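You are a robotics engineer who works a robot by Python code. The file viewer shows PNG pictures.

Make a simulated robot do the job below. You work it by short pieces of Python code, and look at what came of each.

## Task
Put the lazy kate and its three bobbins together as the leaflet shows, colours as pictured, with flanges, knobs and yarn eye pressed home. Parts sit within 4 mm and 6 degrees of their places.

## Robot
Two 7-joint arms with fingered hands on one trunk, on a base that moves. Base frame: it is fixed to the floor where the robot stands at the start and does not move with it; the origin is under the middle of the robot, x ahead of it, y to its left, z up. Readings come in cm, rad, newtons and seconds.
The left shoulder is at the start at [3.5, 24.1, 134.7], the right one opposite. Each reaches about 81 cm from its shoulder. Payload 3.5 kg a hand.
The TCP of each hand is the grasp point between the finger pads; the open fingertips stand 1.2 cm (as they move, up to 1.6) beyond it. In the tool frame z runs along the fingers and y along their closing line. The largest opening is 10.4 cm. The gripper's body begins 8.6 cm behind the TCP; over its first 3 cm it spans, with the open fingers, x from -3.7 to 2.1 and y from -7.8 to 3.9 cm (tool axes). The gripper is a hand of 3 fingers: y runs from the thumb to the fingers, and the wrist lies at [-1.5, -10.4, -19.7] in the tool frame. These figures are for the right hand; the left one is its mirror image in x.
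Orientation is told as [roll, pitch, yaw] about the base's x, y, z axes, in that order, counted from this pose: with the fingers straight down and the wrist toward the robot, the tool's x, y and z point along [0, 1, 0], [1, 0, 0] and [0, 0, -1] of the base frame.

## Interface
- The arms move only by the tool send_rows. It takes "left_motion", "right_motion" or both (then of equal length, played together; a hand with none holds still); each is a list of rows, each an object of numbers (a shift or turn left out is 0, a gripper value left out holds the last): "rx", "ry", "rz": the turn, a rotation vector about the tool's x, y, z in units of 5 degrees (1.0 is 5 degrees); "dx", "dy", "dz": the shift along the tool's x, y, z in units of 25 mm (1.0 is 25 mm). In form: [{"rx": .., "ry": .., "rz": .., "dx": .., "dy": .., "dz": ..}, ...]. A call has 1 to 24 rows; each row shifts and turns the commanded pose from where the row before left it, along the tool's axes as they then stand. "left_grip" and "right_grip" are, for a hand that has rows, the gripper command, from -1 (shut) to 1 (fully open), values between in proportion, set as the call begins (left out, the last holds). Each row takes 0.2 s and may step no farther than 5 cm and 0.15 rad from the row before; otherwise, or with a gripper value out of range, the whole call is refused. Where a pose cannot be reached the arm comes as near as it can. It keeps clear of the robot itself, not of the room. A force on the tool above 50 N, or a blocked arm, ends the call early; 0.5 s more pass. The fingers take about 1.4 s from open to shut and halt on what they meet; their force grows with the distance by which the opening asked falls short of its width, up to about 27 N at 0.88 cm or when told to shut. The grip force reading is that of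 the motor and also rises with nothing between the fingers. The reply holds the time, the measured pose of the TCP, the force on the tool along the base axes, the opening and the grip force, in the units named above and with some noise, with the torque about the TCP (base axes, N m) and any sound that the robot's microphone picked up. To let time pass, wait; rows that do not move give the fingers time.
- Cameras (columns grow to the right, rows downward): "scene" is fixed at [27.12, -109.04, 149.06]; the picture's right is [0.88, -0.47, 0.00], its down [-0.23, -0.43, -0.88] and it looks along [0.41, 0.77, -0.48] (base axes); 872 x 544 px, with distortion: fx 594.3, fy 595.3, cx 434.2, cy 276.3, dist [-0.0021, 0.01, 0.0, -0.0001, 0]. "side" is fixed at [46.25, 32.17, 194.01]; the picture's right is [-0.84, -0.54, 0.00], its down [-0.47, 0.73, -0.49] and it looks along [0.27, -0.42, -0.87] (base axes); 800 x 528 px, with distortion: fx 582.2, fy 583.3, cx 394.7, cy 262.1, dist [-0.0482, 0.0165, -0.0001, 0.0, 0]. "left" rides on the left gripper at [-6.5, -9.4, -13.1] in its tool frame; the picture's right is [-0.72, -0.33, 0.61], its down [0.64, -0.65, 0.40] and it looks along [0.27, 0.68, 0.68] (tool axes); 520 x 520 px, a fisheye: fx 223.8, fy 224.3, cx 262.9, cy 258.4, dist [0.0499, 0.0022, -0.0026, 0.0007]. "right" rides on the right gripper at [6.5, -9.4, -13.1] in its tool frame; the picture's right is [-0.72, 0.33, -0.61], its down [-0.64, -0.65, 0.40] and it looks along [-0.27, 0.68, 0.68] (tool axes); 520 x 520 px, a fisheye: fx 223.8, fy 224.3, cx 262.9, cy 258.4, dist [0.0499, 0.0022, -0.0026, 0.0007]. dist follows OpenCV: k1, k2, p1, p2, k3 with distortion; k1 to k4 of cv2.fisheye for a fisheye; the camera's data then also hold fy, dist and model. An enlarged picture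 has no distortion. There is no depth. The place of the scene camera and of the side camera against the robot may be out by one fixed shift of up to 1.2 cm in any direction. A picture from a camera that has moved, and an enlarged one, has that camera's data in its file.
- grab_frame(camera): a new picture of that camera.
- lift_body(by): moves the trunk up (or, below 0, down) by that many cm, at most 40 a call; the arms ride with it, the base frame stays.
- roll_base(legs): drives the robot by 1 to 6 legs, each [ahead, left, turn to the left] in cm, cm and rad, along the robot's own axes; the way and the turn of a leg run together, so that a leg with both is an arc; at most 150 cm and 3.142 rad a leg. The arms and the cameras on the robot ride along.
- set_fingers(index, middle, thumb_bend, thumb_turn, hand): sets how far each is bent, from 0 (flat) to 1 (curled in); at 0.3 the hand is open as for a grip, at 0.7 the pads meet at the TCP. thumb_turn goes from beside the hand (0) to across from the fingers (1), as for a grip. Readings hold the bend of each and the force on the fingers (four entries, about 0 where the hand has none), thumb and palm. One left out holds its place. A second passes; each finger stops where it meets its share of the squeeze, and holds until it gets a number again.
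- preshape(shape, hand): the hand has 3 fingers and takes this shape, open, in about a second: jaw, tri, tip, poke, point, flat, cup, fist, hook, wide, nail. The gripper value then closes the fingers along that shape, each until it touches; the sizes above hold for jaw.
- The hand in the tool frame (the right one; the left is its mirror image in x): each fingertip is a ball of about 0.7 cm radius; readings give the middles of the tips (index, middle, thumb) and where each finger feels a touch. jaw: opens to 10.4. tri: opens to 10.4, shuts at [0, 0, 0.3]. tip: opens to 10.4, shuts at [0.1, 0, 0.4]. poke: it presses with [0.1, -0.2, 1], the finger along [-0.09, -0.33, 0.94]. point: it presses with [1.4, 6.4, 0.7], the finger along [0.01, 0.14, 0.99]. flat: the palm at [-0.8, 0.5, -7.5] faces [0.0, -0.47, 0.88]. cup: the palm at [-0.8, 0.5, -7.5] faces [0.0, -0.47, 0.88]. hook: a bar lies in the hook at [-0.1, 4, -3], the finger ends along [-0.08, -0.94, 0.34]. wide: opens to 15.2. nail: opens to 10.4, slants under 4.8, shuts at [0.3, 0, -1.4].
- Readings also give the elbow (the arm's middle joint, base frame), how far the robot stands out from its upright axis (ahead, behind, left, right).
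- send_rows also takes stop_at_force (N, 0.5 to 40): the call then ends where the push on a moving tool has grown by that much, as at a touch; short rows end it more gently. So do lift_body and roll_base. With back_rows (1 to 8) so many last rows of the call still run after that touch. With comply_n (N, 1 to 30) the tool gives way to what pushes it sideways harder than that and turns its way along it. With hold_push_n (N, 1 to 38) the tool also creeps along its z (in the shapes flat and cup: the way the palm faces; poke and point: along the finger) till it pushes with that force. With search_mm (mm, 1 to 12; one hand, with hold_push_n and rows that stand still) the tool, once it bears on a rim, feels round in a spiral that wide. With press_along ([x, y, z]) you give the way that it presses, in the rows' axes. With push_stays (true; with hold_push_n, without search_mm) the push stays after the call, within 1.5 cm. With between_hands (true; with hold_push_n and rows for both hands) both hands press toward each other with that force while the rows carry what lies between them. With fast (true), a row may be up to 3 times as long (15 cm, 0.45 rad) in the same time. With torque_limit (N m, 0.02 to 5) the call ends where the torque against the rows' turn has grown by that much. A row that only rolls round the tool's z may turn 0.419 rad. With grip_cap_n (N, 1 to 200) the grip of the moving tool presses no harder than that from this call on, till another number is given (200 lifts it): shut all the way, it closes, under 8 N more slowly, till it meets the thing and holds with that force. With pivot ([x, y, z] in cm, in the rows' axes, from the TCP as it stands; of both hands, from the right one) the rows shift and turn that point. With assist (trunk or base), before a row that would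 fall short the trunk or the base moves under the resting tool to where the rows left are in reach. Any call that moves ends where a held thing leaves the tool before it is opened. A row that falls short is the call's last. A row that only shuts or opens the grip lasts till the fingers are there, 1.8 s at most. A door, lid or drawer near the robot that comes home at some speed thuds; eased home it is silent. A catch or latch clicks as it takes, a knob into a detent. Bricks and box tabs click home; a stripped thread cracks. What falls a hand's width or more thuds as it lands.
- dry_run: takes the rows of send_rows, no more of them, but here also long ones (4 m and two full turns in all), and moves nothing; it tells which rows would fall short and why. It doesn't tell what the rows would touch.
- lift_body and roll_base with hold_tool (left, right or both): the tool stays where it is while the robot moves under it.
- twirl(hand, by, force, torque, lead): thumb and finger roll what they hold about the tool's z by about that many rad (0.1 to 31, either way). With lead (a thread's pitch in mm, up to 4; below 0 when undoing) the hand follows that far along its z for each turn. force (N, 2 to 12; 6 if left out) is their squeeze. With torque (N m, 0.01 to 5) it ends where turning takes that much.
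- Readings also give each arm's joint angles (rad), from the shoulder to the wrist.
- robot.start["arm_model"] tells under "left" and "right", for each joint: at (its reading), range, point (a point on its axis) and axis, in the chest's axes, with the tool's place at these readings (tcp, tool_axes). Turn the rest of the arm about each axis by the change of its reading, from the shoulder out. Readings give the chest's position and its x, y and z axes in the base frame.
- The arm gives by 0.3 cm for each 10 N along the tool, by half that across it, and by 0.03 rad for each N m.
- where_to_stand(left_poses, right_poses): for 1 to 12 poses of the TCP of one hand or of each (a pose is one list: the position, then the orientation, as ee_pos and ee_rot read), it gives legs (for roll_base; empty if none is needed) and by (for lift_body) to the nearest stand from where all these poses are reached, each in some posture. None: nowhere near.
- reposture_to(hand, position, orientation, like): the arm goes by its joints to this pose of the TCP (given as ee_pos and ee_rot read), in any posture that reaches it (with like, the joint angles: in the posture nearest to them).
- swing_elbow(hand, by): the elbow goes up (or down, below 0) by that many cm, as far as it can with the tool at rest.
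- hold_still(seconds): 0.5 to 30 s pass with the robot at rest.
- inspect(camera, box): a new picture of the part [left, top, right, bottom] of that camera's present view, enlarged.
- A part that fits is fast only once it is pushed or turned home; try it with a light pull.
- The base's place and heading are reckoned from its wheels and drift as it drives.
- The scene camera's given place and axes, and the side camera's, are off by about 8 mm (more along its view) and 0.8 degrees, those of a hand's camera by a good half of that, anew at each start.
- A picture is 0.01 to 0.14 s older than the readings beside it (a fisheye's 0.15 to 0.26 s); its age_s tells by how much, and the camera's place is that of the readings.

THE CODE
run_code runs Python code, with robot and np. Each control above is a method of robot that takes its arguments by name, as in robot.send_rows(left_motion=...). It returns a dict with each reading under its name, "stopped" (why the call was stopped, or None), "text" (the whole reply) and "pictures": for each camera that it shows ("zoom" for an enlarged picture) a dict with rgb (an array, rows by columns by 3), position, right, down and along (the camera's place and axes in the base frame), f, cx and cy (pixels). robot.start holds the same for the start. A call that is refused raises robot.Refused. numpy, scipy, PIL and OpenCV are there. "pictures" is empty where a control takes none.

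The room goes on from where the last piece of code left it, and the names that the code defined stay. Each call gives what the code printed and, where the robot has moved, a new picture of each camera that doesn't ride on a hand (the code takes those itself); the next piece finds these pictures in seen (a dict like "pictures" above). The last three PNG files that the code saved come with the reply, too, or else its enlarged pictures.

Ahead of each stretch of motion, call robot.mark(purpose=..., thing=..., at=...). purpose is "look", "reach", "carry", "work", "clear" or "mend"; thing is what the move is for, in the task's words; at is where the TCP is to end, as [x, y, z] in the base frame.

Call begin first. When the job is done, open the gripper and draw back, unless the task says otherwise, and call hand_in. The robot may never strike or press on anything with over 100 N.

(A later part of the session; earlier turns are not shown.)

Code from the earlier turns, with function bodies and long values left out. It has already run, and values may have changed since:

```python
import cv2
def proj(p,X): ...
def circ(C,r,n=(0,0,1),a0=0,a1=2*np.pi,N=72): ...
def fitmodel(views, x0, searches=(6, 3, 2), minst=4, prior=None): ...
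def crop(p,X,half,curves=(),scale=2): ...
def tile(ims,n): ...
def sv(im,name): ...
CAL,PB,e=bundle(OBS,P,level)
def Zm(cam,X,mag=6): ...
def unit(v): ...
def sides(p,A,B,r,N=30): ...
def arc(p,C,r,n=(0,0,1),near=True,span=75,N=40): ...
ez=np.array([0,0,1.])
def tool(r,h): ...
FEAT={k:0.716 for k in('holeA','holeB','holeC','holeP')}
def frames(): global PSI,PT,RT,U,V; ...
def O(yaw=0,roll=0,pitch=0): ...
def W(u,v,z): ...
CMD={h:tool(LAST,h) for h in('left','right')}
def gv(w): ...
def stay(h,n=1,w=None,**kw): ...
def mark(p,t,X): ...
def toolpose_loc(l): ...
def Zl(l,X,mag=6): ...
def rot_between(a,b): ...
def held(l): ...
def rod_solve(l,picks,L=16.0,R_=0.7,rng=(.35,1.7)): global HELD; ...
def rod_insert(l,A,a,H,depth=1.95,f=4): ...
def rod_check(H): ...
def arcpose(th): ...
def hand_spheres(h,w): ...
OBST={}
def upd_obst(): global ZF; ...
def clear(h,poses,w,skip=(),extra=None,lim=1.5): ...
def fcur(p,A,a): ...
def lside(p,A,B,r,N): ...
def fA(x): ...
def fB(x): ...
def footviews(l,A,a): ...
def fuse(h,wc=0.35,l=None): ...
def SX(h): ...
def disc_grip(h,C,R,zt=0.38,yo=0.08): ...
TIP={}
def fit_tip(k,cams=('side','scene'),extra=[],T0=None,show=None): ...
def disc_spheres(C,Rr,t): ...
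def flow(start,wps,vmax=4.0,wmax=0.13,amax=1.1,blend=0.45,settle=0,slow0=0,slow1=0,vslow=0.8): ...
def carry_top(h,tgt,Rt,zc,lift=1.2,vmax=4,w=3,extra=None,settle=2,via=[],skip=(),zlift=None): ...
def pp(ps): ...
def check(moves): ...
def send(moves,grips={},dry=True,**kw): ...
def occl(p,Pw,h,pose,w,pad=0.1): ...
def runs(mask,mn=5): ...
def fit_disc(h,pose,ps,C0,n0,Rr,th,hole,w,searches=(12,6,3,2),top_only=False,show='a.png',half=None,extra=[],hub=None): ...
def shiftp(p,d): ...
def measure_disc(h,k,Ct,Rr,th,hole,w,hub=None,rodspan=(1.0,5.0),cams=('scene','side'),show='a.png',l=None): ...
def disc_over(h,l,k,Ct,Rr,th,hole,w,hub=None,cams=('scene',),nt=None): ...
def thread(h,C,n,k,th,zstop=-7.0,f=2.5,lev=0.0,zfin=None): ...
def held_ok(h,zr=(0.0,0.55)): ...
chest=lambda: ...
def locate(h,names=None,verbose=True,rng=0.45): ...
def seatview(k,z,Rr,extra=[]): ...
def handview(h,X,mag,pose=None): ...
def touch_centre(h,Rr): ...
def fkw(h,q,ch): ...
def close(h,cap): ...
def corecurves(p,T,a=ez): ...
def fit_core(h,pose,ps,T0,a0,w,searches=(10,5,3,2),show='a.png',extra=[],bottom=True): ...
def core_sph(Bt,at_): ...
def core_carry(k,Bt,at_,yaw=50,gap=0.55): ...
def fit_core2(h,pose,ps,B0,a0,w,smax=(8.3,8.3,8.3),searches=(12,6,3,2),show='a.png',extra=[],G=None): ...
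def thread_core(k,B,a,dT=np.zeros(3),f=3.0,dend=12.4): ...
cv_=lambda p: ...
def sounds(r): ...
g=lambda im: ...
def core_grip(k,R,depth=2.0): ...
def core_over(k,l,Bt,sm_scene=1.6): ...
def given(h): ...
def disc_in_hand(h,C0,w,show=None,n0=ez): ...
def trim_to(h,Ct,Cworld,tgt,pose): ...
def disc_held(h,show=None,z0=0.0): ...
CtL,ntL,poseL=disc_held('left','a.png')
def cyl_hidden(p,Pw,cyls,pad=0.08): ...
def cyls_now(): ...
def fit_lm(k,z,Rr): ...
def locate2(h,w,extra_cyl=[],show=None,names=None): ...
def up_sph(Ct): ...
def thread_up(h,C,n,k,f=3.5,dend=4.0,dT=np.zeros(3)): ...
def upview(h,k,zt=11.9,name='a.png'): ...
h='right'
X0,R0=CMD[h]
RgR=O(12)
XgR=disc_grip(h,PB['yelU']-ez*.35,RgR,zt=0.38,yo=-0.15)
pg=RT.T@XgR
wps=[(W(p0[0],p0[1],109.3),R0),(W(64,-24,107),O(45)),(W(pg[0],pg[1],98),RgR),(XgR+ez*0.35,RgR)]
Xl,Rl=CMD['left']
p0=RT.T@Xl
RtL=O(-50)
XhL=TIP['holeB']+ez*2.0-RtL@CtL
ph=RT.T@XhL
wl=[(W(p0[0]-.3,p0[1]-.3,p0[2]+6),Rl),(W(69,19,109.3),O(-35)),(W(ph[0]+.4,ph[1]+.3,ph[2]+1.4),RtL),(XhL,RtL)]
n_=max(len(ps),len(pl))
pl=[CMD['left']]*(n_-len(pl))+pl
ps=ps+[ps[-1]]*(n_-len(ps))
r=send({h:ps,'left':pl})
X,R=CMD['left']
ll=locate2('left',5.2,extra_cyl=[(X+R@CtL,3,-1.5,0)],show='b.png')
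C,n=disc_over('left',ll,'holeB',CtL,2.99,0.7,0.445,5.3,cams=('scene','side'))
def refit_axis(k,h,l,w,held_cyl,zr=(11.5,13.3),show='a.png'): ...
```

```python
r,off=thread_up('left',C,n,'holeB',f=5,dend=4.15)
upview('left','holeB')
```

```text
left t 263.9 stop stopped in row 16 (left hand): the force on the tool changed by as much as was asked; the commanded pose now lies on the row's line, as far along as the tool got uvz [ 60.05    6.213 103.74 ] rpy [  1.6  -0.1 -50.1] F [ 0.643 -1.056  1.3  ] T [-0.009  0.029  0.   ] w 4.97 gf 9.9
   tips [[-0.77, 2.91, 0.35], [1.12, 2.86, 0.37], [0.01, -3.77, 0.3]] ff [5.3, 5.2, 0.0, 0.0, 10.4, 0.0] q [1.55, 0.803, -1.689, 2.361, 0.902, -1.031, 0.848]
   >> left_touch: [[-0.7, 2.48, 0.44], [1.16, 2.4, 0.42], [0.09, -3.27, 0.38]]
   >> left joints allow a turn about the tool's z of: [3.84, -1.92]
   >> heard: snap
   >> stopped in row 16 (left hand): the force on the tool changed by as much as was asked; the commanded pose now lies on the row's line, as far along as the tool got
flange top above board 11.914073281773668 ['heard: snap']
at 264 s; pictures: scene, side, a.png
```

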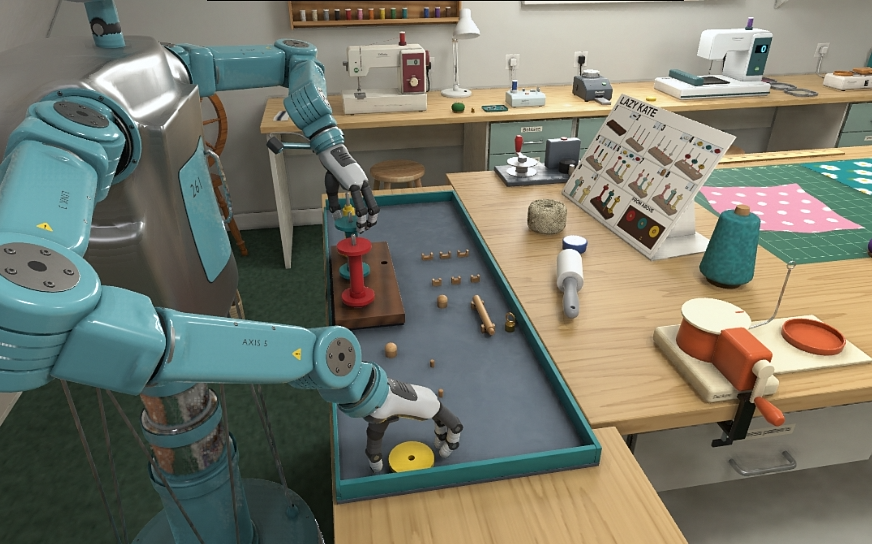

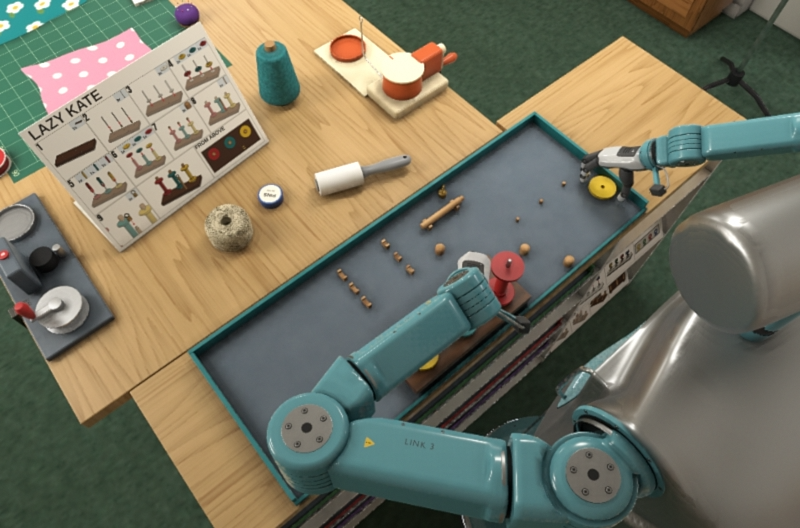

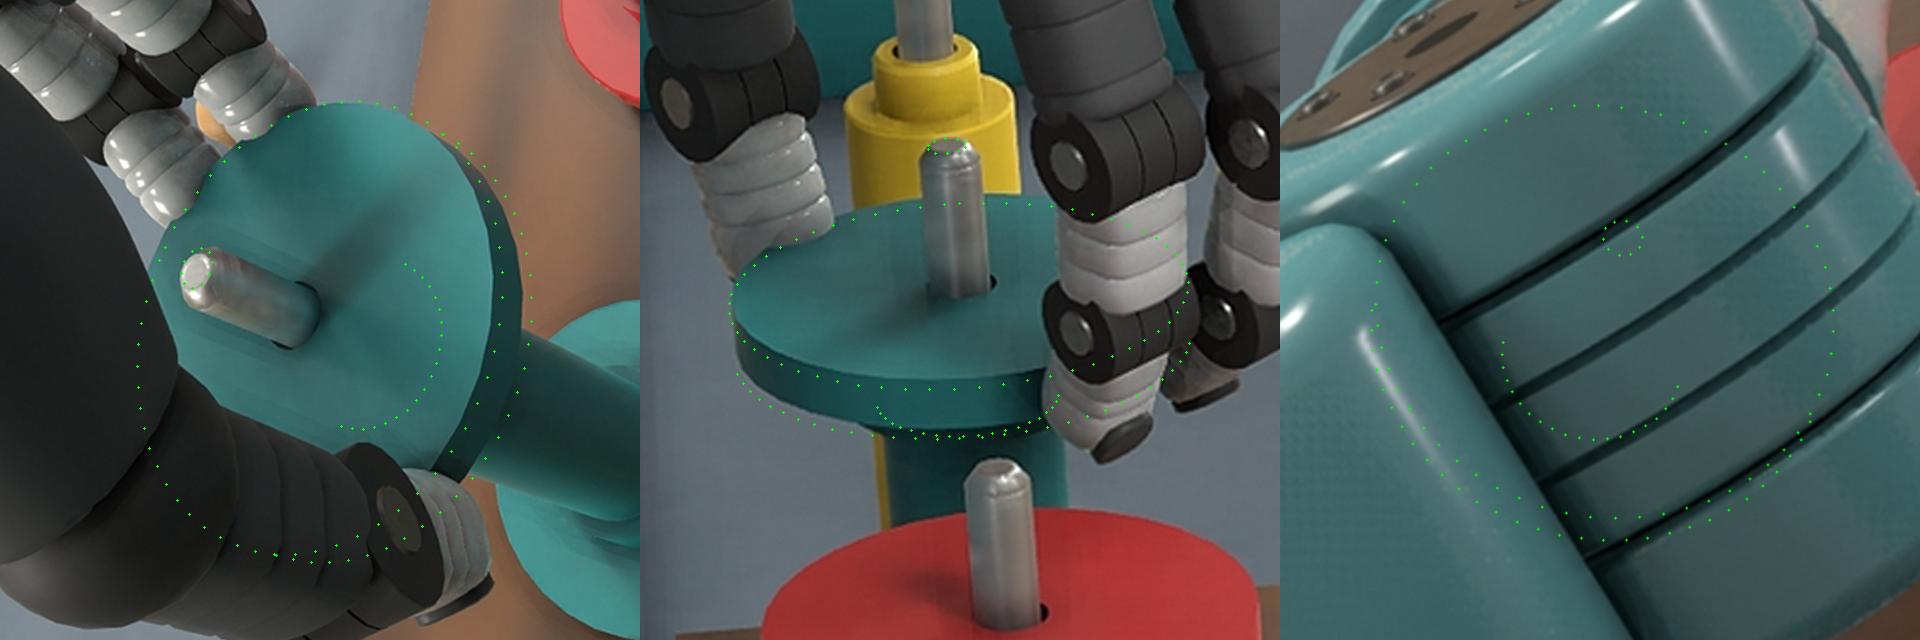

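```python
CtR,ntR,poseR=disc_in_hand('right',PB['yelU'],7.7,'a.png')
gr=trim_to('right',CtR,PB['yelU'],(-0.18,-0.2,0.03),poseR)
print(CtR)
assert np.linalg.norm(gr[0]-CMD['right'][0])<0.8
mark('clear','teal upper flange',CMD['left'][0])
r=send({'left':[CMD['left']],'right':[gr]},{'left':gv(7.6)})
OBST['upB']=('holeB',3,10.4,12.0)
print(r['left_gripper_width'])
if r['left_gripper_width']<7: r=send({'left':[CMD['left']],'right':[gr]})
fuse('left');Xl,Rl=CMD['left'];p0=RT.T@Xl
Xw=W(75,27,109);Rw=O(-25)
pl=flow(CMD['left'],[(W(p0[0],p0[1],109.6),Rl),(W(69,15,109.6),O(-40)),(Xw,Rw)],vmax=4.0,blend=0.3)
clear('left',pl,7.7);print(len(pl))
mark('reach','yellow upper flange',gr[0])
r=send({'left':pl,'right':[gr]*len(pl)},{'right':gv(0)},grip_cap_n=10)
held_ok('right')
CtR,ntR,poseR=disc_held('right','b.png')
FEAT.pop('yelU');OBST.pop('yelU')
```

```text
disc top [ 64.284 -41.32   90.251] normal [-0.001 -0.001  1.   ] (0.23, 123, 0.98) in tool [-0.33   0.038  0.417] [-0.003 -0.006 -1.   ]
[-0.33   0.038  0.417]
   off [ 0.01   0.003 -0.02 ] [0. 0. 0.]
left t 264.6 stop None uvz [ 60.059   6.216 103.72 ] rpy [  1.6  -0.1 -50.1] F [-0.382 -0.119  0.9  ] T [ 0.006 -0.019  0.01 ] w 5.37 gf 0.0
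   tips [[-0.63, 3.11, 0.4], [1.16, 2.95, 0.42], [-0.06, -4.07, 0.32]] ff [0.2, 0.5, 0.0, 0.0, 0.5, 0.1] q [1.55, 0.803, -1.691, 2.361, 0.902, -1.031, 0.848]
   >> left_touch: [-, [1.14, 2.39, 0.42], [0.04, -3.35, 0.27]]
   >> left joints allow a turn about the tool's z of: [3.84, -1.92]
   >> right joints allow a turn about the tool's z of: [2.618, 0.0]
   off [ 0.068 -0.184 -0.106] [ 2.9 -0.1  1.8]
right t 264.6 stop None uvz [ 64.44  -41.229  90.18 ] rpy [ 0.1  0.2 12. ] F [ 0.066  0.125 -0.1  ] T [ 0.025 -0.013  0.01 ] w 7.69 gf 0.0
   tips [[0.56, 4.43, 0.45], [-1.11, 4.52, 0.37], [-0.08, -4.51, 0.33]] ff [0.0, 0.0, 0.1, 0.0, 0.0, 0.0] q [1.117, 1.454, -1.669, 1.932, 0.773, -0.461, 0.735]
   >> left_touch: [-, [1.14, 2.39, 0.42], [0.04, -3.35, 0.27]]
   >> left joints allow a turn about the tool's z of: [3.84, -1.92]
   >> right joints allow a turn about the tool's z of: [2.618, 0.0]
5.37
   off [-0.051 -0.205 -0.14 ] [0. 0. 0.]
left t 265.3 stop None uvz [ 59.998   6.008 103.6  ] rpy [  1.6  -0.1 -50.1] F [ 0.125 -0.066 -0.3  ] T [-0.007 -0.013  0.03 ] w 7.74 gf 0.1
   tips [[-0.55, 4.51, 0.45], [1.08, 4.57, 0.36], [-0.04, -4.7, 0.28]] ff [0.0, 0.0, 0.1, 0.1, 0.0, 0.1] q [1.55, 0.803, -1.691, 2.361, 0.901, -1.031, 0.848]
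   >> left_mean force: [0.09, 0.04, -0.05]
   >> right_mean force: [-0.09, -0.15, 0.39]
   >> left joints allow a turn about the tool's z of: [3.84, -1.92]
   >> right joints allow a turn about the tool's z of: [2.618, 0.0]
   off [ 0.087 -0.178 -0.086] [ 2.9 -0.1  1.8]
right t 265.3 stop None uvz [ 64.459 -41.223  90.2  ] rpy [ 0.1  0.2 12. ] F [-0.28   0.227 -0.3  ] T [-0.032  0.001  0.   ] w 7.69 gf 0.0
   tips [[0.56, 4.43, 0.45], [-1.11, 4.52, 0.37], [-0.08, -4.51, 0.33]] ff [0.1, 0.0, 0.1, 0.0, 0.0, 0.0] q [1.119, 1.454, -1.667, 1.932, 0.771, -0.461, 0.735]
   >> left_mean force: [0.09, 0.04, -0.05]
   >> right_mean force: [-0.09, -0.15, 0.39]
   >> left joints allow a turn about the tool's z of: [3.84, -1.92]
   >> right joints allow a turn about the tool's z of: [2.618, 0.0]
clearance left {'upB': (0.36, 0, [-0.0, -4.6, 0.2])}
14
   off [-0.174 -0.001 -0.1  ] [-6.4  5.2 -3.6]
left t 268.6 stop None uvz [ 74.826  26.999 108.9  ] rpy [ -0.5   0.1 -25.2] F [-0.203 -0.692  0.5  ] T [0.001 0.032 0.   ] w 7.72 gf 0.1
   tips [[-0.55, 4.51, 0.45], [1.08, 4.57, 0.36], [-0.05, -4.6, 0.31]] ff [0.0, 0.0, 0.0, 0.0, 0.0, 0.0] q [1.719, 1.152, -1.665, 1.869, 1.391, -0.92, 0.354]
   >> right_touch: [[0.44, 2.76, 0.31], [-1.13, 2.6, 0.35], [-0.05, -3.01, 0.31]]
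   >> left joints allow a turn about the tool's z of: [2.793, -2.967]
   >> right joints allow a turn about the tool's z of: [2.618, 0.0]
   off [ 0.055 -0.177 -0.106] [ 2.9 -0.1  1.8]
right t 268.6 stop None uvz [ 64.428 -41.222  90.18 ] rpy [ 0.1  0.2 12. ] F [-0.358 -0.531 -0.2  ] T [-0.007 -0.013 -0.01 ] w 5.08 gf 10.2
   tips [[0.55, 3.18, 0.37], [-1.16, 3.15, 0.41], [-0.08, -3.44, 0.26]] ff [5.2, 4.3, 0.0, 0.0, 9.6, 0.1] q [1.148, 1.456, -1.698, 1.936, 0.771, -0.461, 0.738]
   >> right_touch: [[0.44, 2.76, 0.31], [-1.13, 2.6, 0.35], [-0.05, -3.01, 0.31]]
   >> left joints allow a turn about the tool's z of: [2.793, -2.967]
   >> right joints allow a turn about the tool's z of: [2.618, 0.0]
disc top [ 64.287 -41.338  90.318] normal [-0.001 -0.008  1.   ] (0.24, 105, 0.97) in tool [-0.203 -0.158  0.011] [-0.009 -0.008 -1.   ]
at 269 s; pictures: scene, side, a.png, b.png
```

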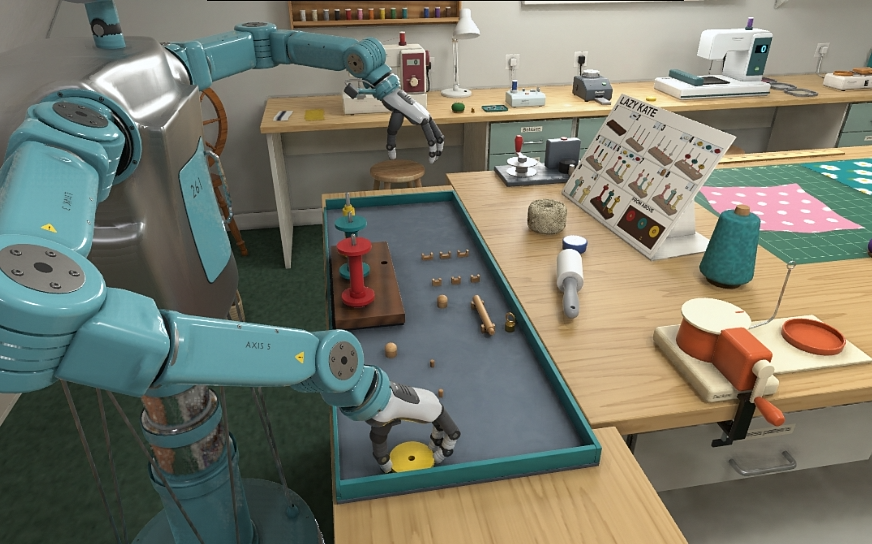

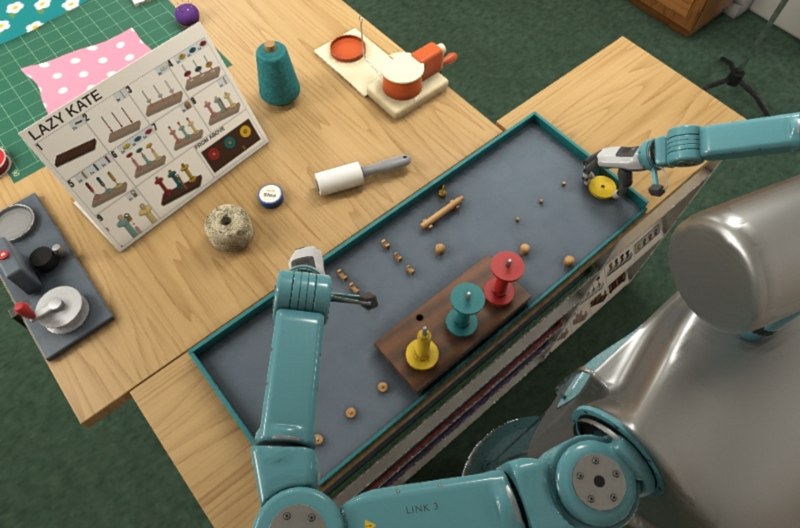

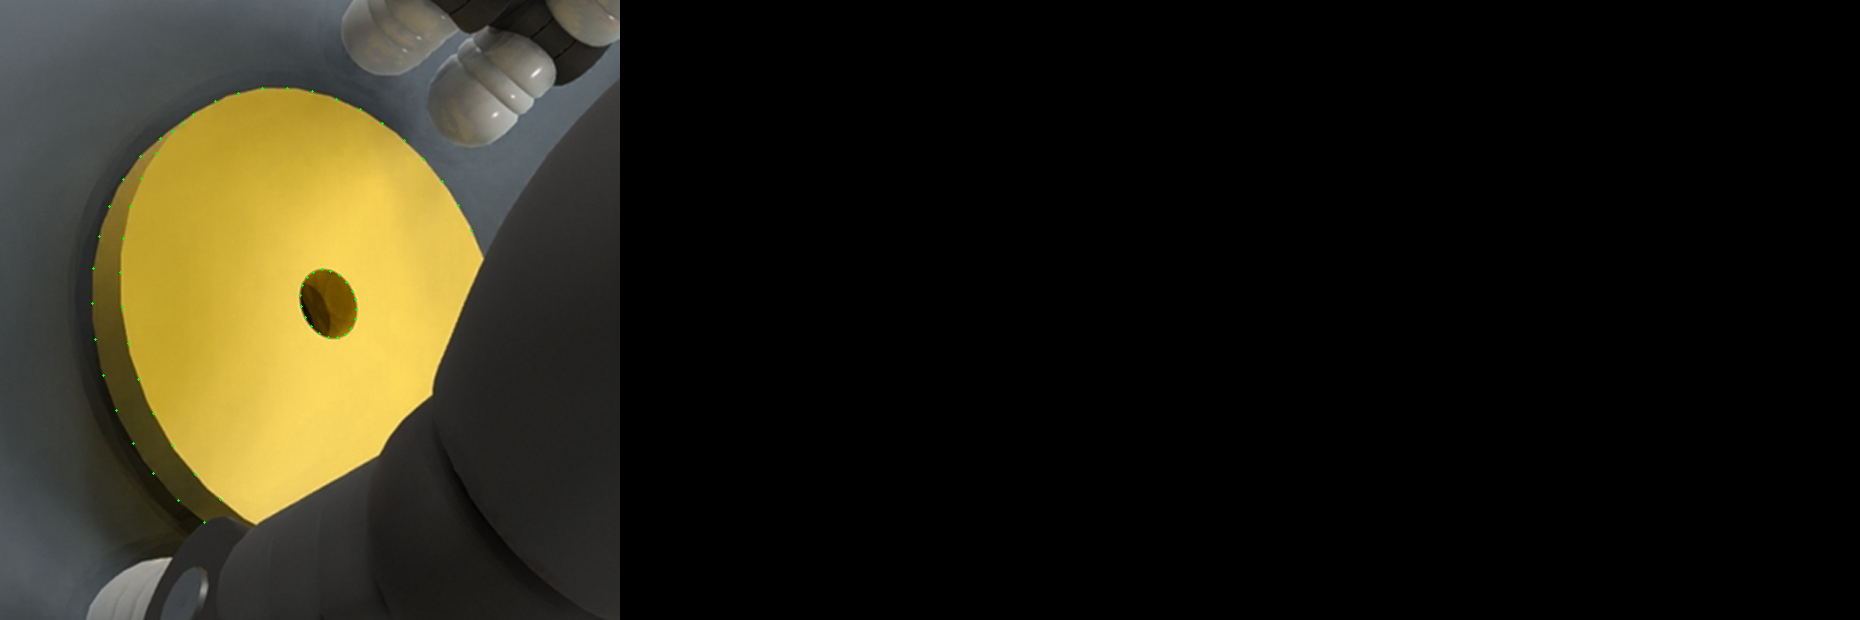

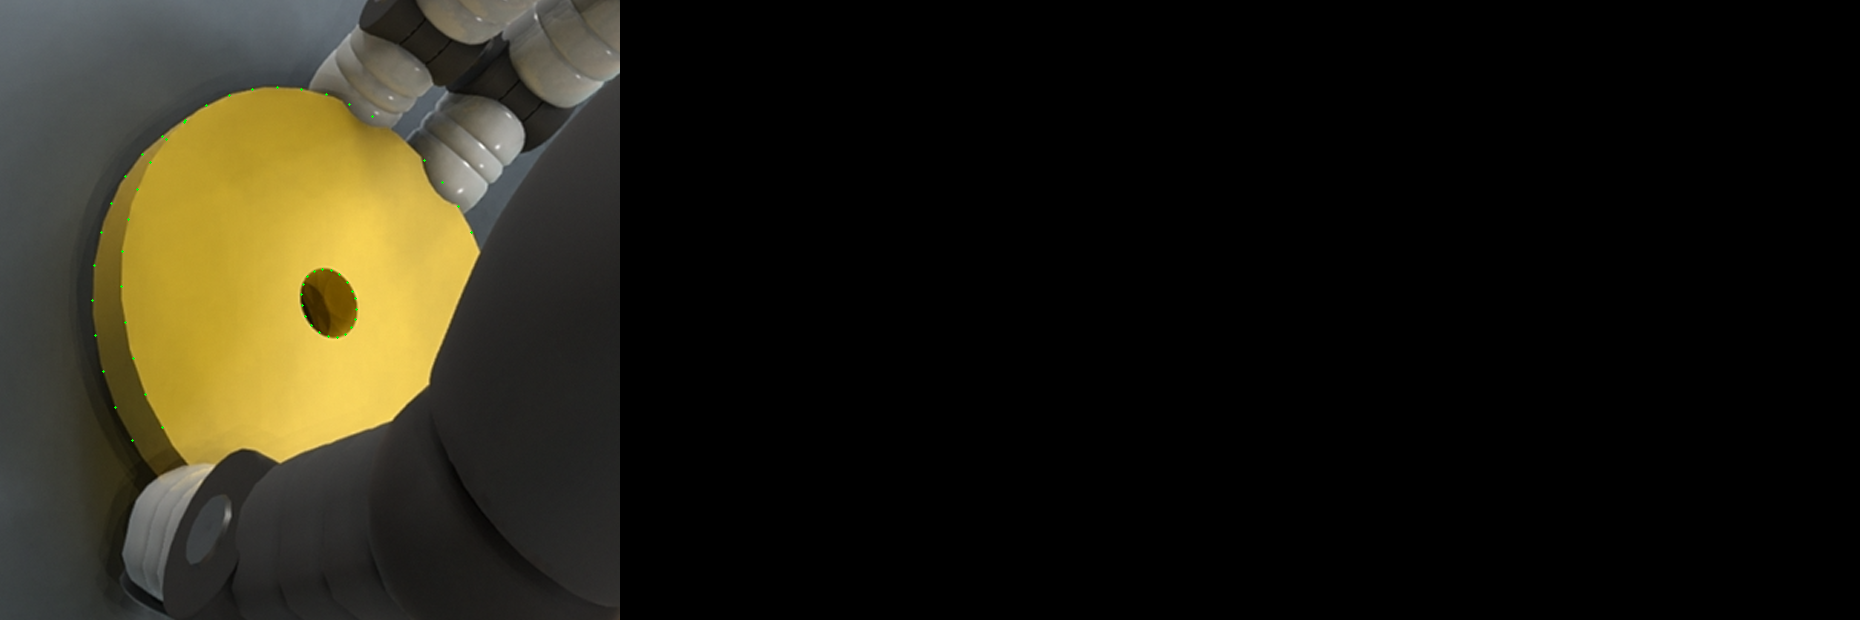

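```python
h='right'
for k in('holeB','holeC'):
    C0=PB[k]+ez*11.95
    fit_disc('right',(np.zeros(3),np.eye(3)),[Zm('scene',C0),Zm('side',C0)],C0,ez,2.99,0.7,0,5,searches=(8,5,3,2),show=None)
print(RT.T@PB['holeB'])
ims=[]
for k in('holeA','holeB','holeC'): fit_tip(k,show=ims)
sv(tile(ims,6),'c.png')
fuse(h);X0,R0=CMD[h]
Rt=O(48);Xh=TIP['holeA']+ez*2.0-Rt@CtR;p0=RT.T@X0;ph=RT.T@Xh
wps=[(W(p0[0]+.2,p0[1]+.5,p0[2]+7),R0),(W(65,-14,109.6),O(40)),(W(ph[0]+.3,ph[1]-.3,ph[2]+1.6),Rt),(Xh,Rt)]
ps=flow(CMD[h],wps,vmax=4.4,settle=2,slow0=1.0,slow1=0.8)
print(len(ps),ph);clear(h,ps,5.2,extra=up_sph(CtR),lim=2.2)
mark('carry','yellow upper flange',Xh)
r=send({h:ps}); print(r['stopped']);held_ok(h)
X,R=CMD[h]
l=locate2(h,5.2,extra_cyl=[(X+R@CtR,3,-1.5,0)])
C,n=disc_over(h,l,'holeA',CtR,2.99,0.7,0.445,5.3,cams=('side',))
```

```text
disc top [ 59.862   6.49  103.703] normal [-0.001 -0.001  1.   ] (0.11, 251, 0.98) in tool [ 59.082 -11.61  103.703] [-0.001 -0.001  1.   ]
disc top [ 59.906  -3.458 103.695] normal [-0.001 -0.002  1.   ] (0.15, 251, 0.99) in tool [ 56.166 -21.121 103.695] [-0.002 -0.001  1.   ]
[59.86   6.524 91.673]
holeA tip [-0.024  0.005 13.993] 0.39015465794453 (0.1, 77, 1.0)
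holeB tip [-0.044  0.04  13.986] 0.4009321829329899 (0.15, 71, 0.99)
holeC tip [-0.008  0.063 13.981] 0.39710295150343194 (0.08, 75, 1.0)
24 [ 59.791  16.779 107.69 ]
clearance right {'rodB': (2.19, 16, [0.3, -1.7, 1.1]), 'rodA': (0.49, 21, [-0.2, -0.2, 1.1]), 'floor': (0.24, 0, [0.3, 1.4, 1.1]), 'rightrim': (-0.03, 0, [-2.8, -0.7, 0.4])}
   off [ 0.125 -0.082  0.06 ] [0.7 0.7 0.3]
right t 273.4 stop None uvz [ 59.915  16.697 107.75 ] rpy [ 0.1  0.  48. ] F [-0.25   0.131 -0.9  ] T [-0.006  0.019 -0.05 ] w 5.03 gf 10.2
   tips [[0.57, 3.09, 0.4], [-1.07, 3.08, 0.37], [-0.01, -3.48, 0.24]] ff [5.3, 4.1, 0.0, 0.0, 9.2, 0.0] q [1.592, -0.096, -1.564, 1.721, 0.969, -1.241, 1.061]
   >> left_mean force: [0.08, 0.08, -0.51]
   >> right_mean force: [0.67, -0.16, -0.29]
   >> right_touch: [[0.35, 2.76, 0.39], [-1.06, 2.61, 0.51], [-0.13, -3.01, 0.31]]
   >> right joints allow a turn about the tool's z of: [0.873, -1.745]
None
locate2 4 (0.28, 404, 0.89) shift [-0.003 -0.046  0.193] [ 2.9 -0.2  0.5] TCP [ 59.793  16.896 107.925] minus reading [-0.123  0.198  0.175] minus CMD [0.002 0.117 0.234]
disc top [ 59.931  16.659 107.823] normal [-0.006 -0.017  1.   ] (0.41, 208, 0.88) in tool [-0.261 -0.084  0.102] [-0.008 -0.018 -1.   ]
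top-tip [0.095 0.133 2.143]
at 273 s; pictures: scene, side, c.png, a.png
```

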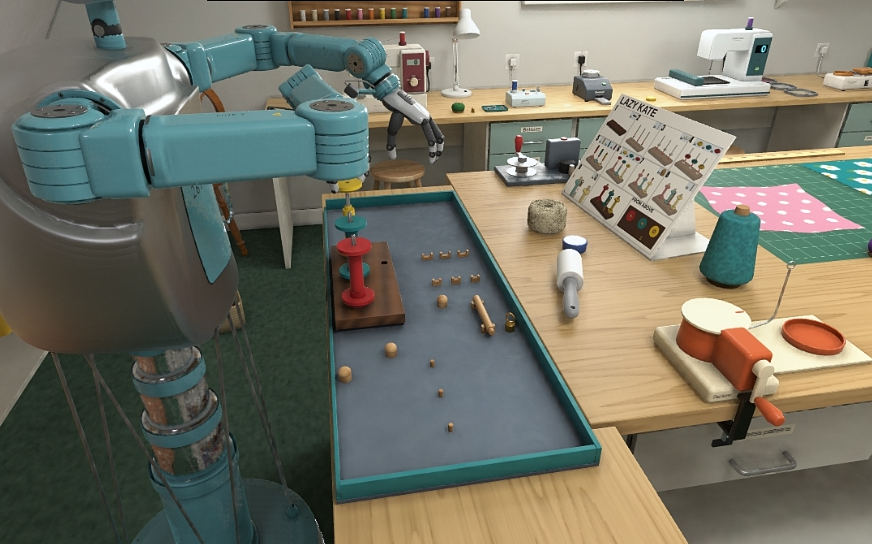

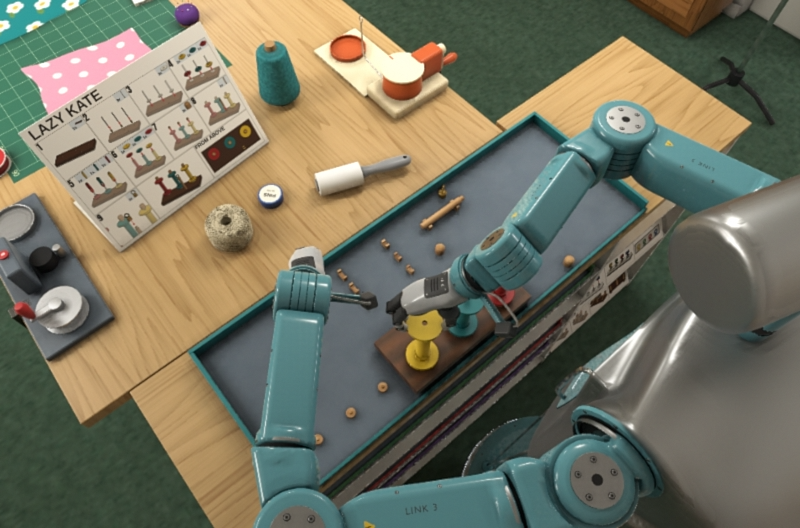

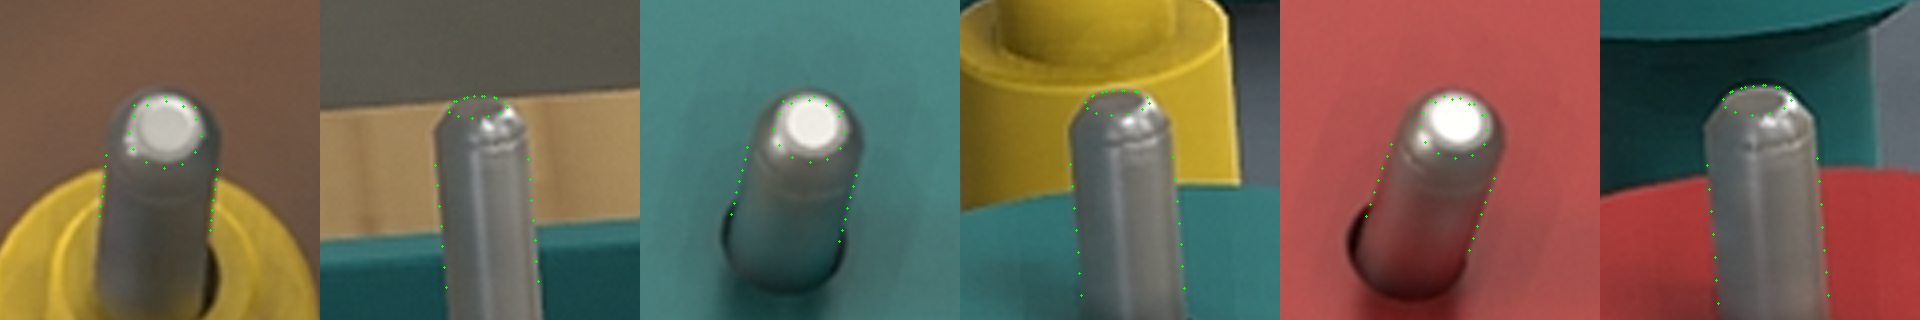

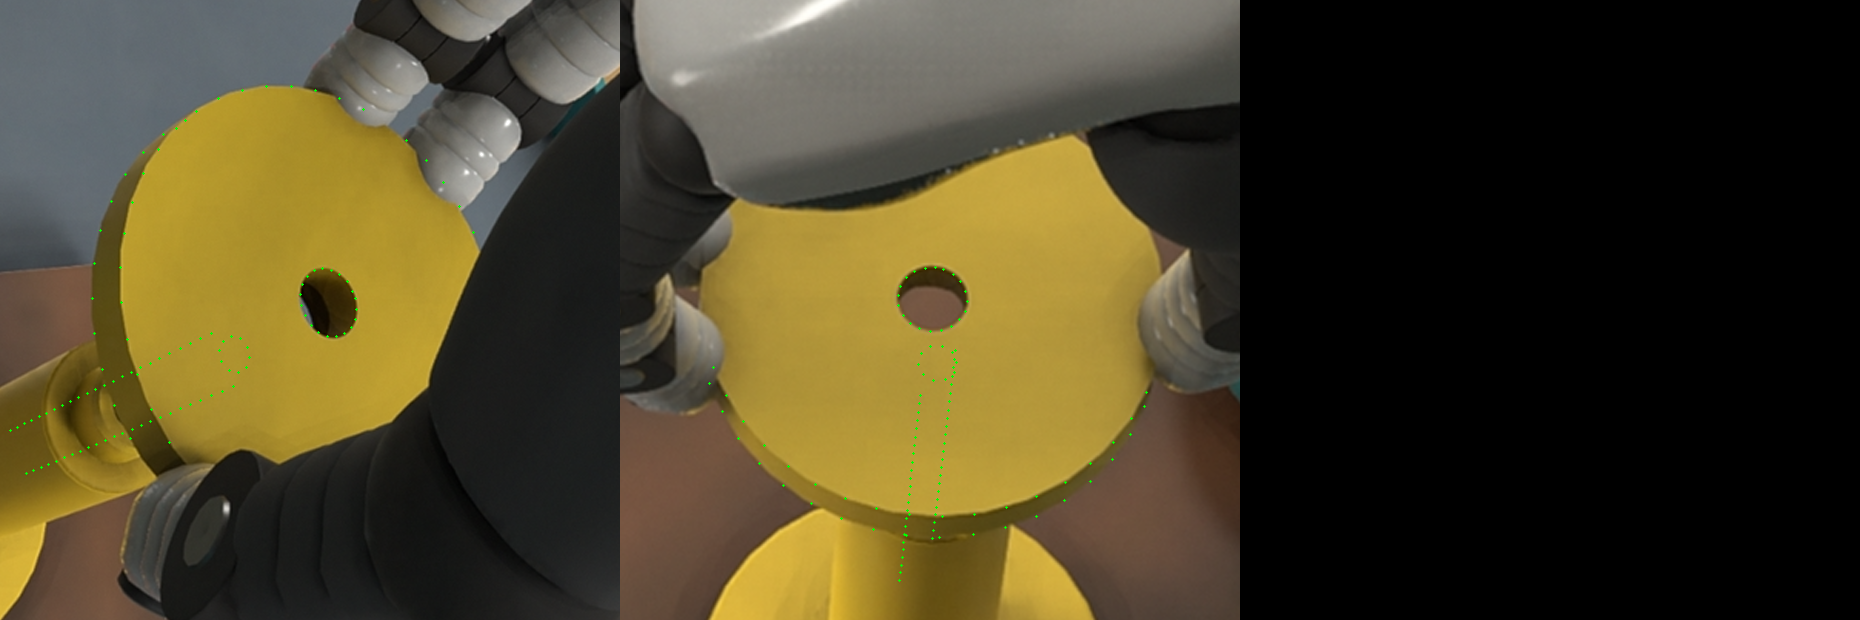

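```python
r,off=thread_up(h,C,unit(n+ez),'holeA',f=5,dend=4.15)
upview(h,'holeA',12.03)
```

```text
right t 277.2 stop stopped in row 16 (right hand): the force on the tool changed by as much as was asked; the commanded pose now lies on the row's line, as far along as the tool got uvz [ 59.919  16.72  103.75 ] rpy [-0.2  0.4 48. ] F [ 0.089 -0.286  0.6  ] T [ 0.003 -0.01  -0.01 ] w 5.0 gf 10.6
   tips [[0.57, 3.09, 0.4], [-1.07, 3.08, 0.37], [-0.01, -3.48, 0.24]] ff [5.9, 4.2, 0.1, 0.0, 9.6, 0.0] q [1.473, -0.094, -1.595, 1.709, 0.857, -1.237, 1.049]
   >> right_touch: [[0.36, 2.75, 0.45], [-0.93, 2.69, 0.44], [-0.08, -2.97, 0.32]]
   >> right joints allow a turn about the tool's z of: [0.873, -1.745]
   >> heard: snap
   >> stopped in row 16 (right hand): the force on the tool changed by as much as was asked; the commanded pose now lies on the row's line, as far along as the tool got
flange top above board 11.962910281834638 ['heard: snap']
at 277 s; pictures: scene, side, a.png
```

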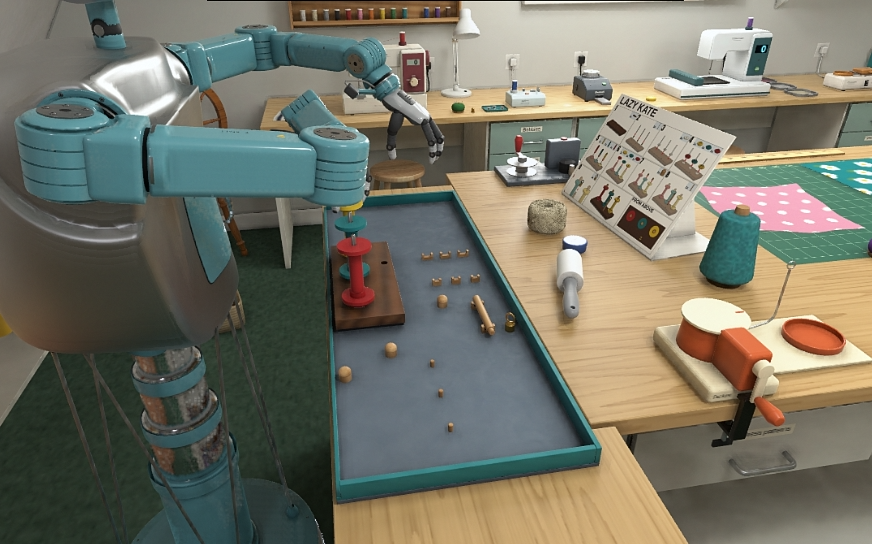

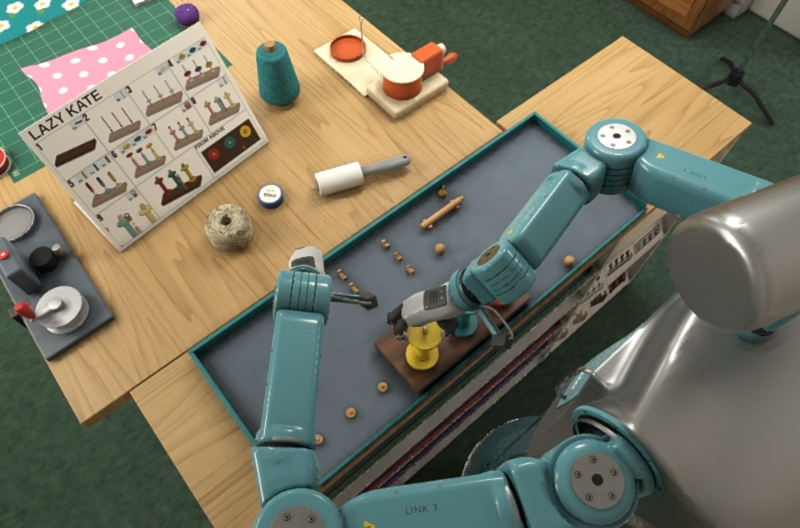

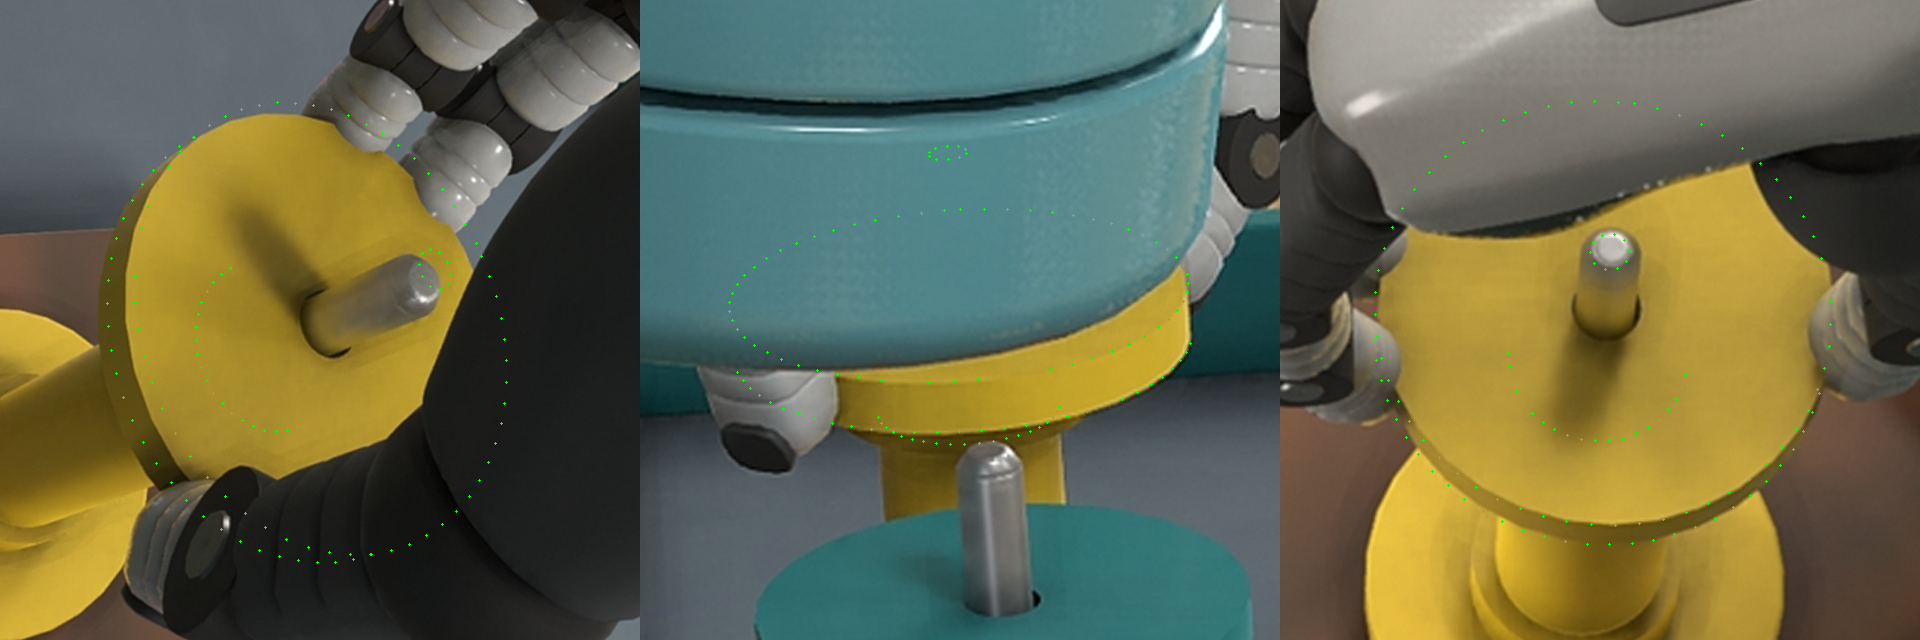

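```python
ims=[]
for k in('k1','k2','k3'):
    for c in('scene','side'):
        p=Zm(c,PB[k]+ez*1.2);Cc=PB[k]
        hp=np.linalg.norm(np.diff(proj(p,[Cc,Cc+p['right']]),axis=0))*2.0
        ims.append(cv2.resize(crop(p,Cc+ez*1.1,hp,[circ(Cc,1.0,N=24),circ(Cc+ez*2.35,.6,N=12)],240/hp),(480,480)))
sv(tile([ims[i] for i in(0,2,4,1,3,5)],3),'a.png')
print([RT.T@PB[k] for k in('k1','k2','k3')])
```

```text
[array([75.778, -2.608, 88.775]), array([ 64.318, -16.279,  88.755]), array([ 56.395, -21.333,  88.76 ])]
at 277 s; pictures: a.png
```

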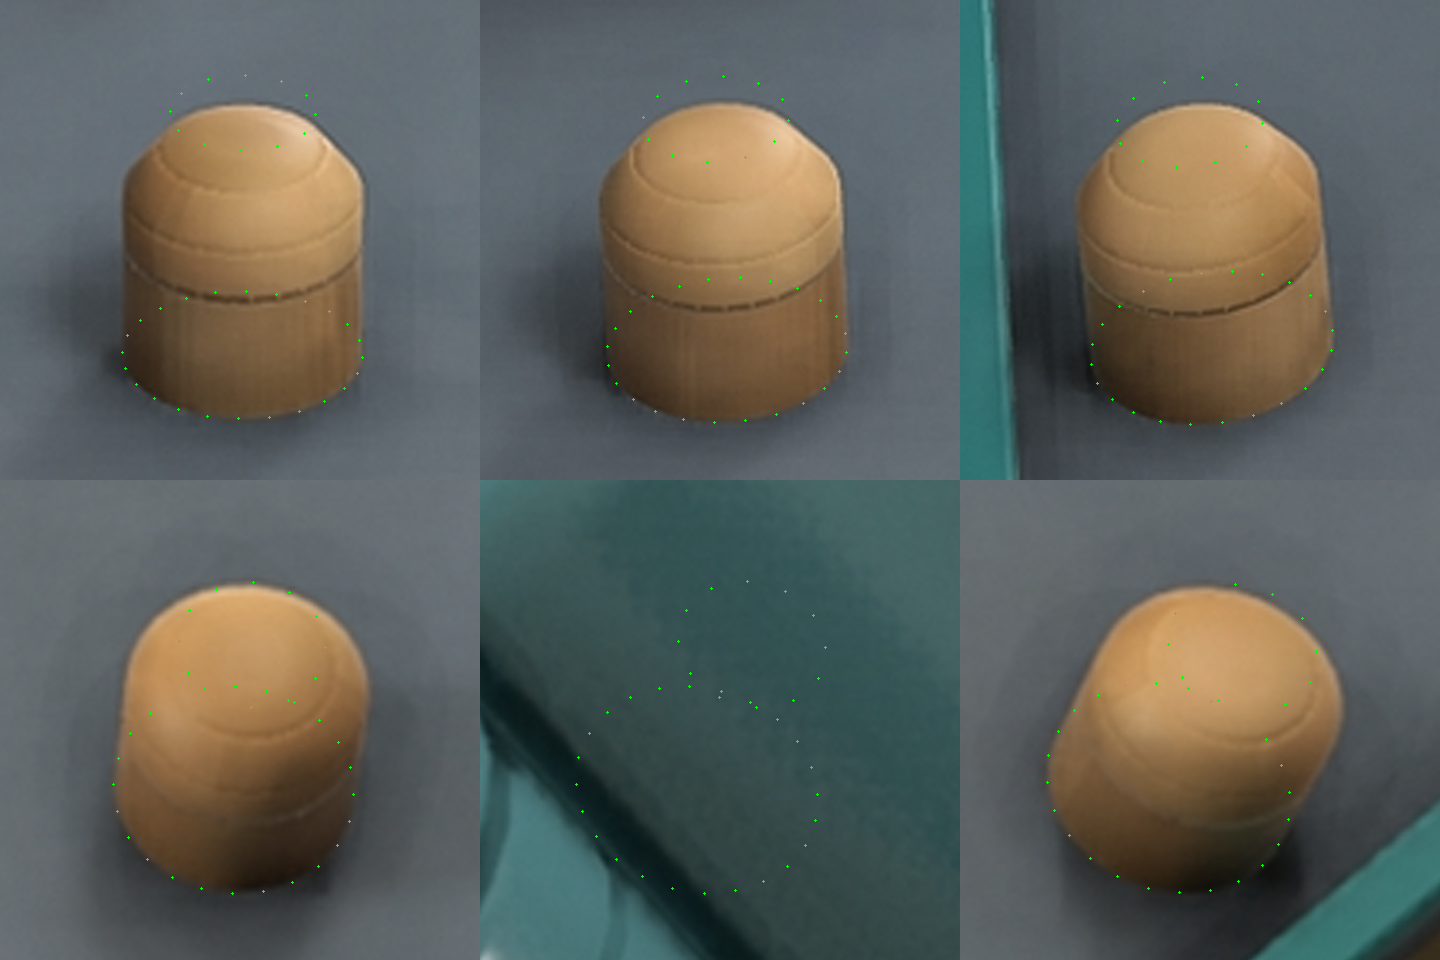

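```python
def fit_knob(h,pose,ps,B0,a0,w,searches=(14,8,4,2,2),show='a.png',extra=[],tilt=20,cy=[],prB=None):
    def ax(x): return x[:3],unit(a0+x[3]*U+x[4]*V)
    def curves(x,p):
        B,a=ax(x)
        return sides(p,B+a*.15,B+a*1.5,.995,16)+[arc(p,B,.995,a,span=80,N=36),arc(p,B+a*1.6,.995,a,near=False,span=85,N=36) if unit(p['position']-B0)@a0>0.72 else arc(p,B+a*2.0,.7,a,near=False,span=55,N=20),arc(p,B+a*2.0,.7,a,span=80,N=24)]
    x=np.r_[B0,0,0];vs=[]
    for p in ps:
        idx=[]
        for j,c in enumerate(curves(x,p)):
            m=~occl(p,c,h,pose,w,pad=0.0)
            if cy: m&=~cyl_hidden(p,c,cy)
            if j==4: m[:]=False
            idx+=[(j,r_) for r_ in runs(m)]
        if idx: vs.append((p,lambda x,p=p,idx=idx:(lambda cs:[cs[j][r_] for j,r_ in idx])(curves(x,p))))
    x,q=fitmodel(vs,x,searches=searches,minst=2.5,prior=lambda x:np.r_[x[3:]*tilt,(x[:3]-B0)*(0.5 if prB is None else prB)])
    B,a=ax(x);X,R=pose
    print('knob base',RT.T@B,'axis',RT.T@a,q,'in tool',R.T@(B-X),R.T@a)
    if show:
        ims=[]
        for p,f in vs:
            hp=np.linalg.norm(np.diff(proj(p,[B,B+p['right']]),axis=0))*(2.6)
            ims.append(cv2.resize(crop(p,B+a*.6,hp,f(x)+[curves(x,p)[4][::2]]+extra,320/hp),(640,640)))
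        sv(tile(ims,3),show)
    return B,a
h='right'
for k in('k1','k2','k3'):
    cams=('scene',) if k=='k2' else ('scene','side')
    B,a=fit_knob(h,(np.zeros(3),np.eye(3)),[Zm(c,PB[k]+ez) for c in cams],PB[k],ez,5,searches=(4,2,2),show=None,tilt=500,prB=np.array([.5,.5,100]))
    if k!='k2': PB[k]=B
X0,R0=CMD[h]
mark('clear','yellow upper flange',X0)
r=stay(h,1,w=7.4)
OBST['upA']=('holeA',3,10.4,12.03)
for k in('k1','k2','k3'): OBST[k]=(k,1,0,2.0)
fuse(h);X0,R0=CMD[h]
KT=np.array([-0.05,-0.1,1.38])
RgR=O(50);XgR=PB['k1']-RgR@KT
p0=RT.T@X0;pg=RT.T@XgR
wps=[(W(p0[0],p0[1],109.3),R0),(W(69,6,107.5),RgR),(W(pg[0],pg[1],98),RgR),(XgR+ez*0.8,RgR)]
ps=flow(CMD[h],wps,vmax=4.2,settle=2,slow1=1.0,blend=0.3)
clear(h,ps,7.5);print(len(ps))
mark('reach','knob',XgR)
r=send({h:ps})
def knob_in_hand(h,B0,w,show='a.png',a0=ez,tilt=300):
    l=given(h);pose=toolpose_loc(l)
    B,a=fit_knob(h,pose,[Zl(l,B0+a0,6)],B0,a0,w,show=show,tilt=tilt,searches=(24,14,8,4,2,2),prB=3)
    return pose[1].T@(B-pose[0]),pose
Bt,pose=knob_in_hand(h,PB['k1'],7.5)
```

```text
knob base [75.777 -2.619 88.785] axis [ 0. -0.  1.] (0.13, 193, 0.96) in tool [ 71.568 -25.04   88.785] [ 0. -0.  1.]
knob base [ 64.323 -16.267  88.755] axis [-0. -0.  1.] (0.07, 92, 1.0) in tool [ 56.573 -34.663  88.755] [-0. -0.  1.]
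knob base [ 56.396 -21.341  88.759] axis [ 0. -0.  1.] (0.11, 196, 1.0) in tool [ 47.495 -37.15   88.759] [ 0. -0.  1.]
   off [-0.004 -0.054 -0.17 ] [0. 0. 0.]
right t 278.6 stop None uvz [ 59.915  16.666 103.58 ] rpy [-0.2  0.4 48. ] F [ 0.656 -0.424 -0.9  ] T [-0.025  0.013  0.   ] w 7.43 gf 0.0
   tips [[0.72, 4.4, 0.41], [-1.15, 4.42, 0.33], [-0.09, -4.48, 0.29]] ff [0.0, 0.0, 0.0, 0.0, 0.1, 0.0] q [1.473, -0.094, -1.597, 1.709, 0.855, -1.237, 1.049]
   >> left_mean force: [-0.16, -0.07, 0.14]
   >> right_mean force: [0.2, 0.01, 0.82]
   >> right joints allow a turn about the tool's z of: [0.873, -1.745]
clearance right {'upC': (0.18, 18, [6.7, -10.2, -14.0]), 'upA': (0.54, 0, [0.0, -4.6, 0.2]), 'floor': (1.04, 16, [-1.1, 4.5, 0.4])}
19
   off [-0.053 -0.117 -0.145] [-1.2 -2.9 -4.6]
right t 282.5 stop None uvz [75.75  -2.627 90.82 ] rpy [-0.2 -0.1 49.7] F [-0.346  0.102  0.   ] T [-0.003  0.01   0.01 ] w 7.43 gf 0.0
   tips [[0.72, 4.4, 0.41], [-1.15, 4.42, 0.33], [-0.09, -4.48, 0.29]] ff [0.0, 0.1, 0.0, 0.0, 0.1, 0.1] q [1.26, 0.382, -1.606, 1.428, 1.038, -0.724, 0.323]
   >> left_mean force: [-0.24, -0.18, 0.09]
   >> right_mean force: [0.22, -0.01, -0.07]
   >> right joints allow a turn about the tool's z of: [2.269, -1.047]
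knob base [75.867 -2.618 88.674] axis [-0.    -0.002  1.   ] (0.13, 94, 0.93) in tool [-0.145 -0.056  2.236] [-0.005 -0.001 -1.   ]
at 283 s; pictures: scene, side, a.png
```

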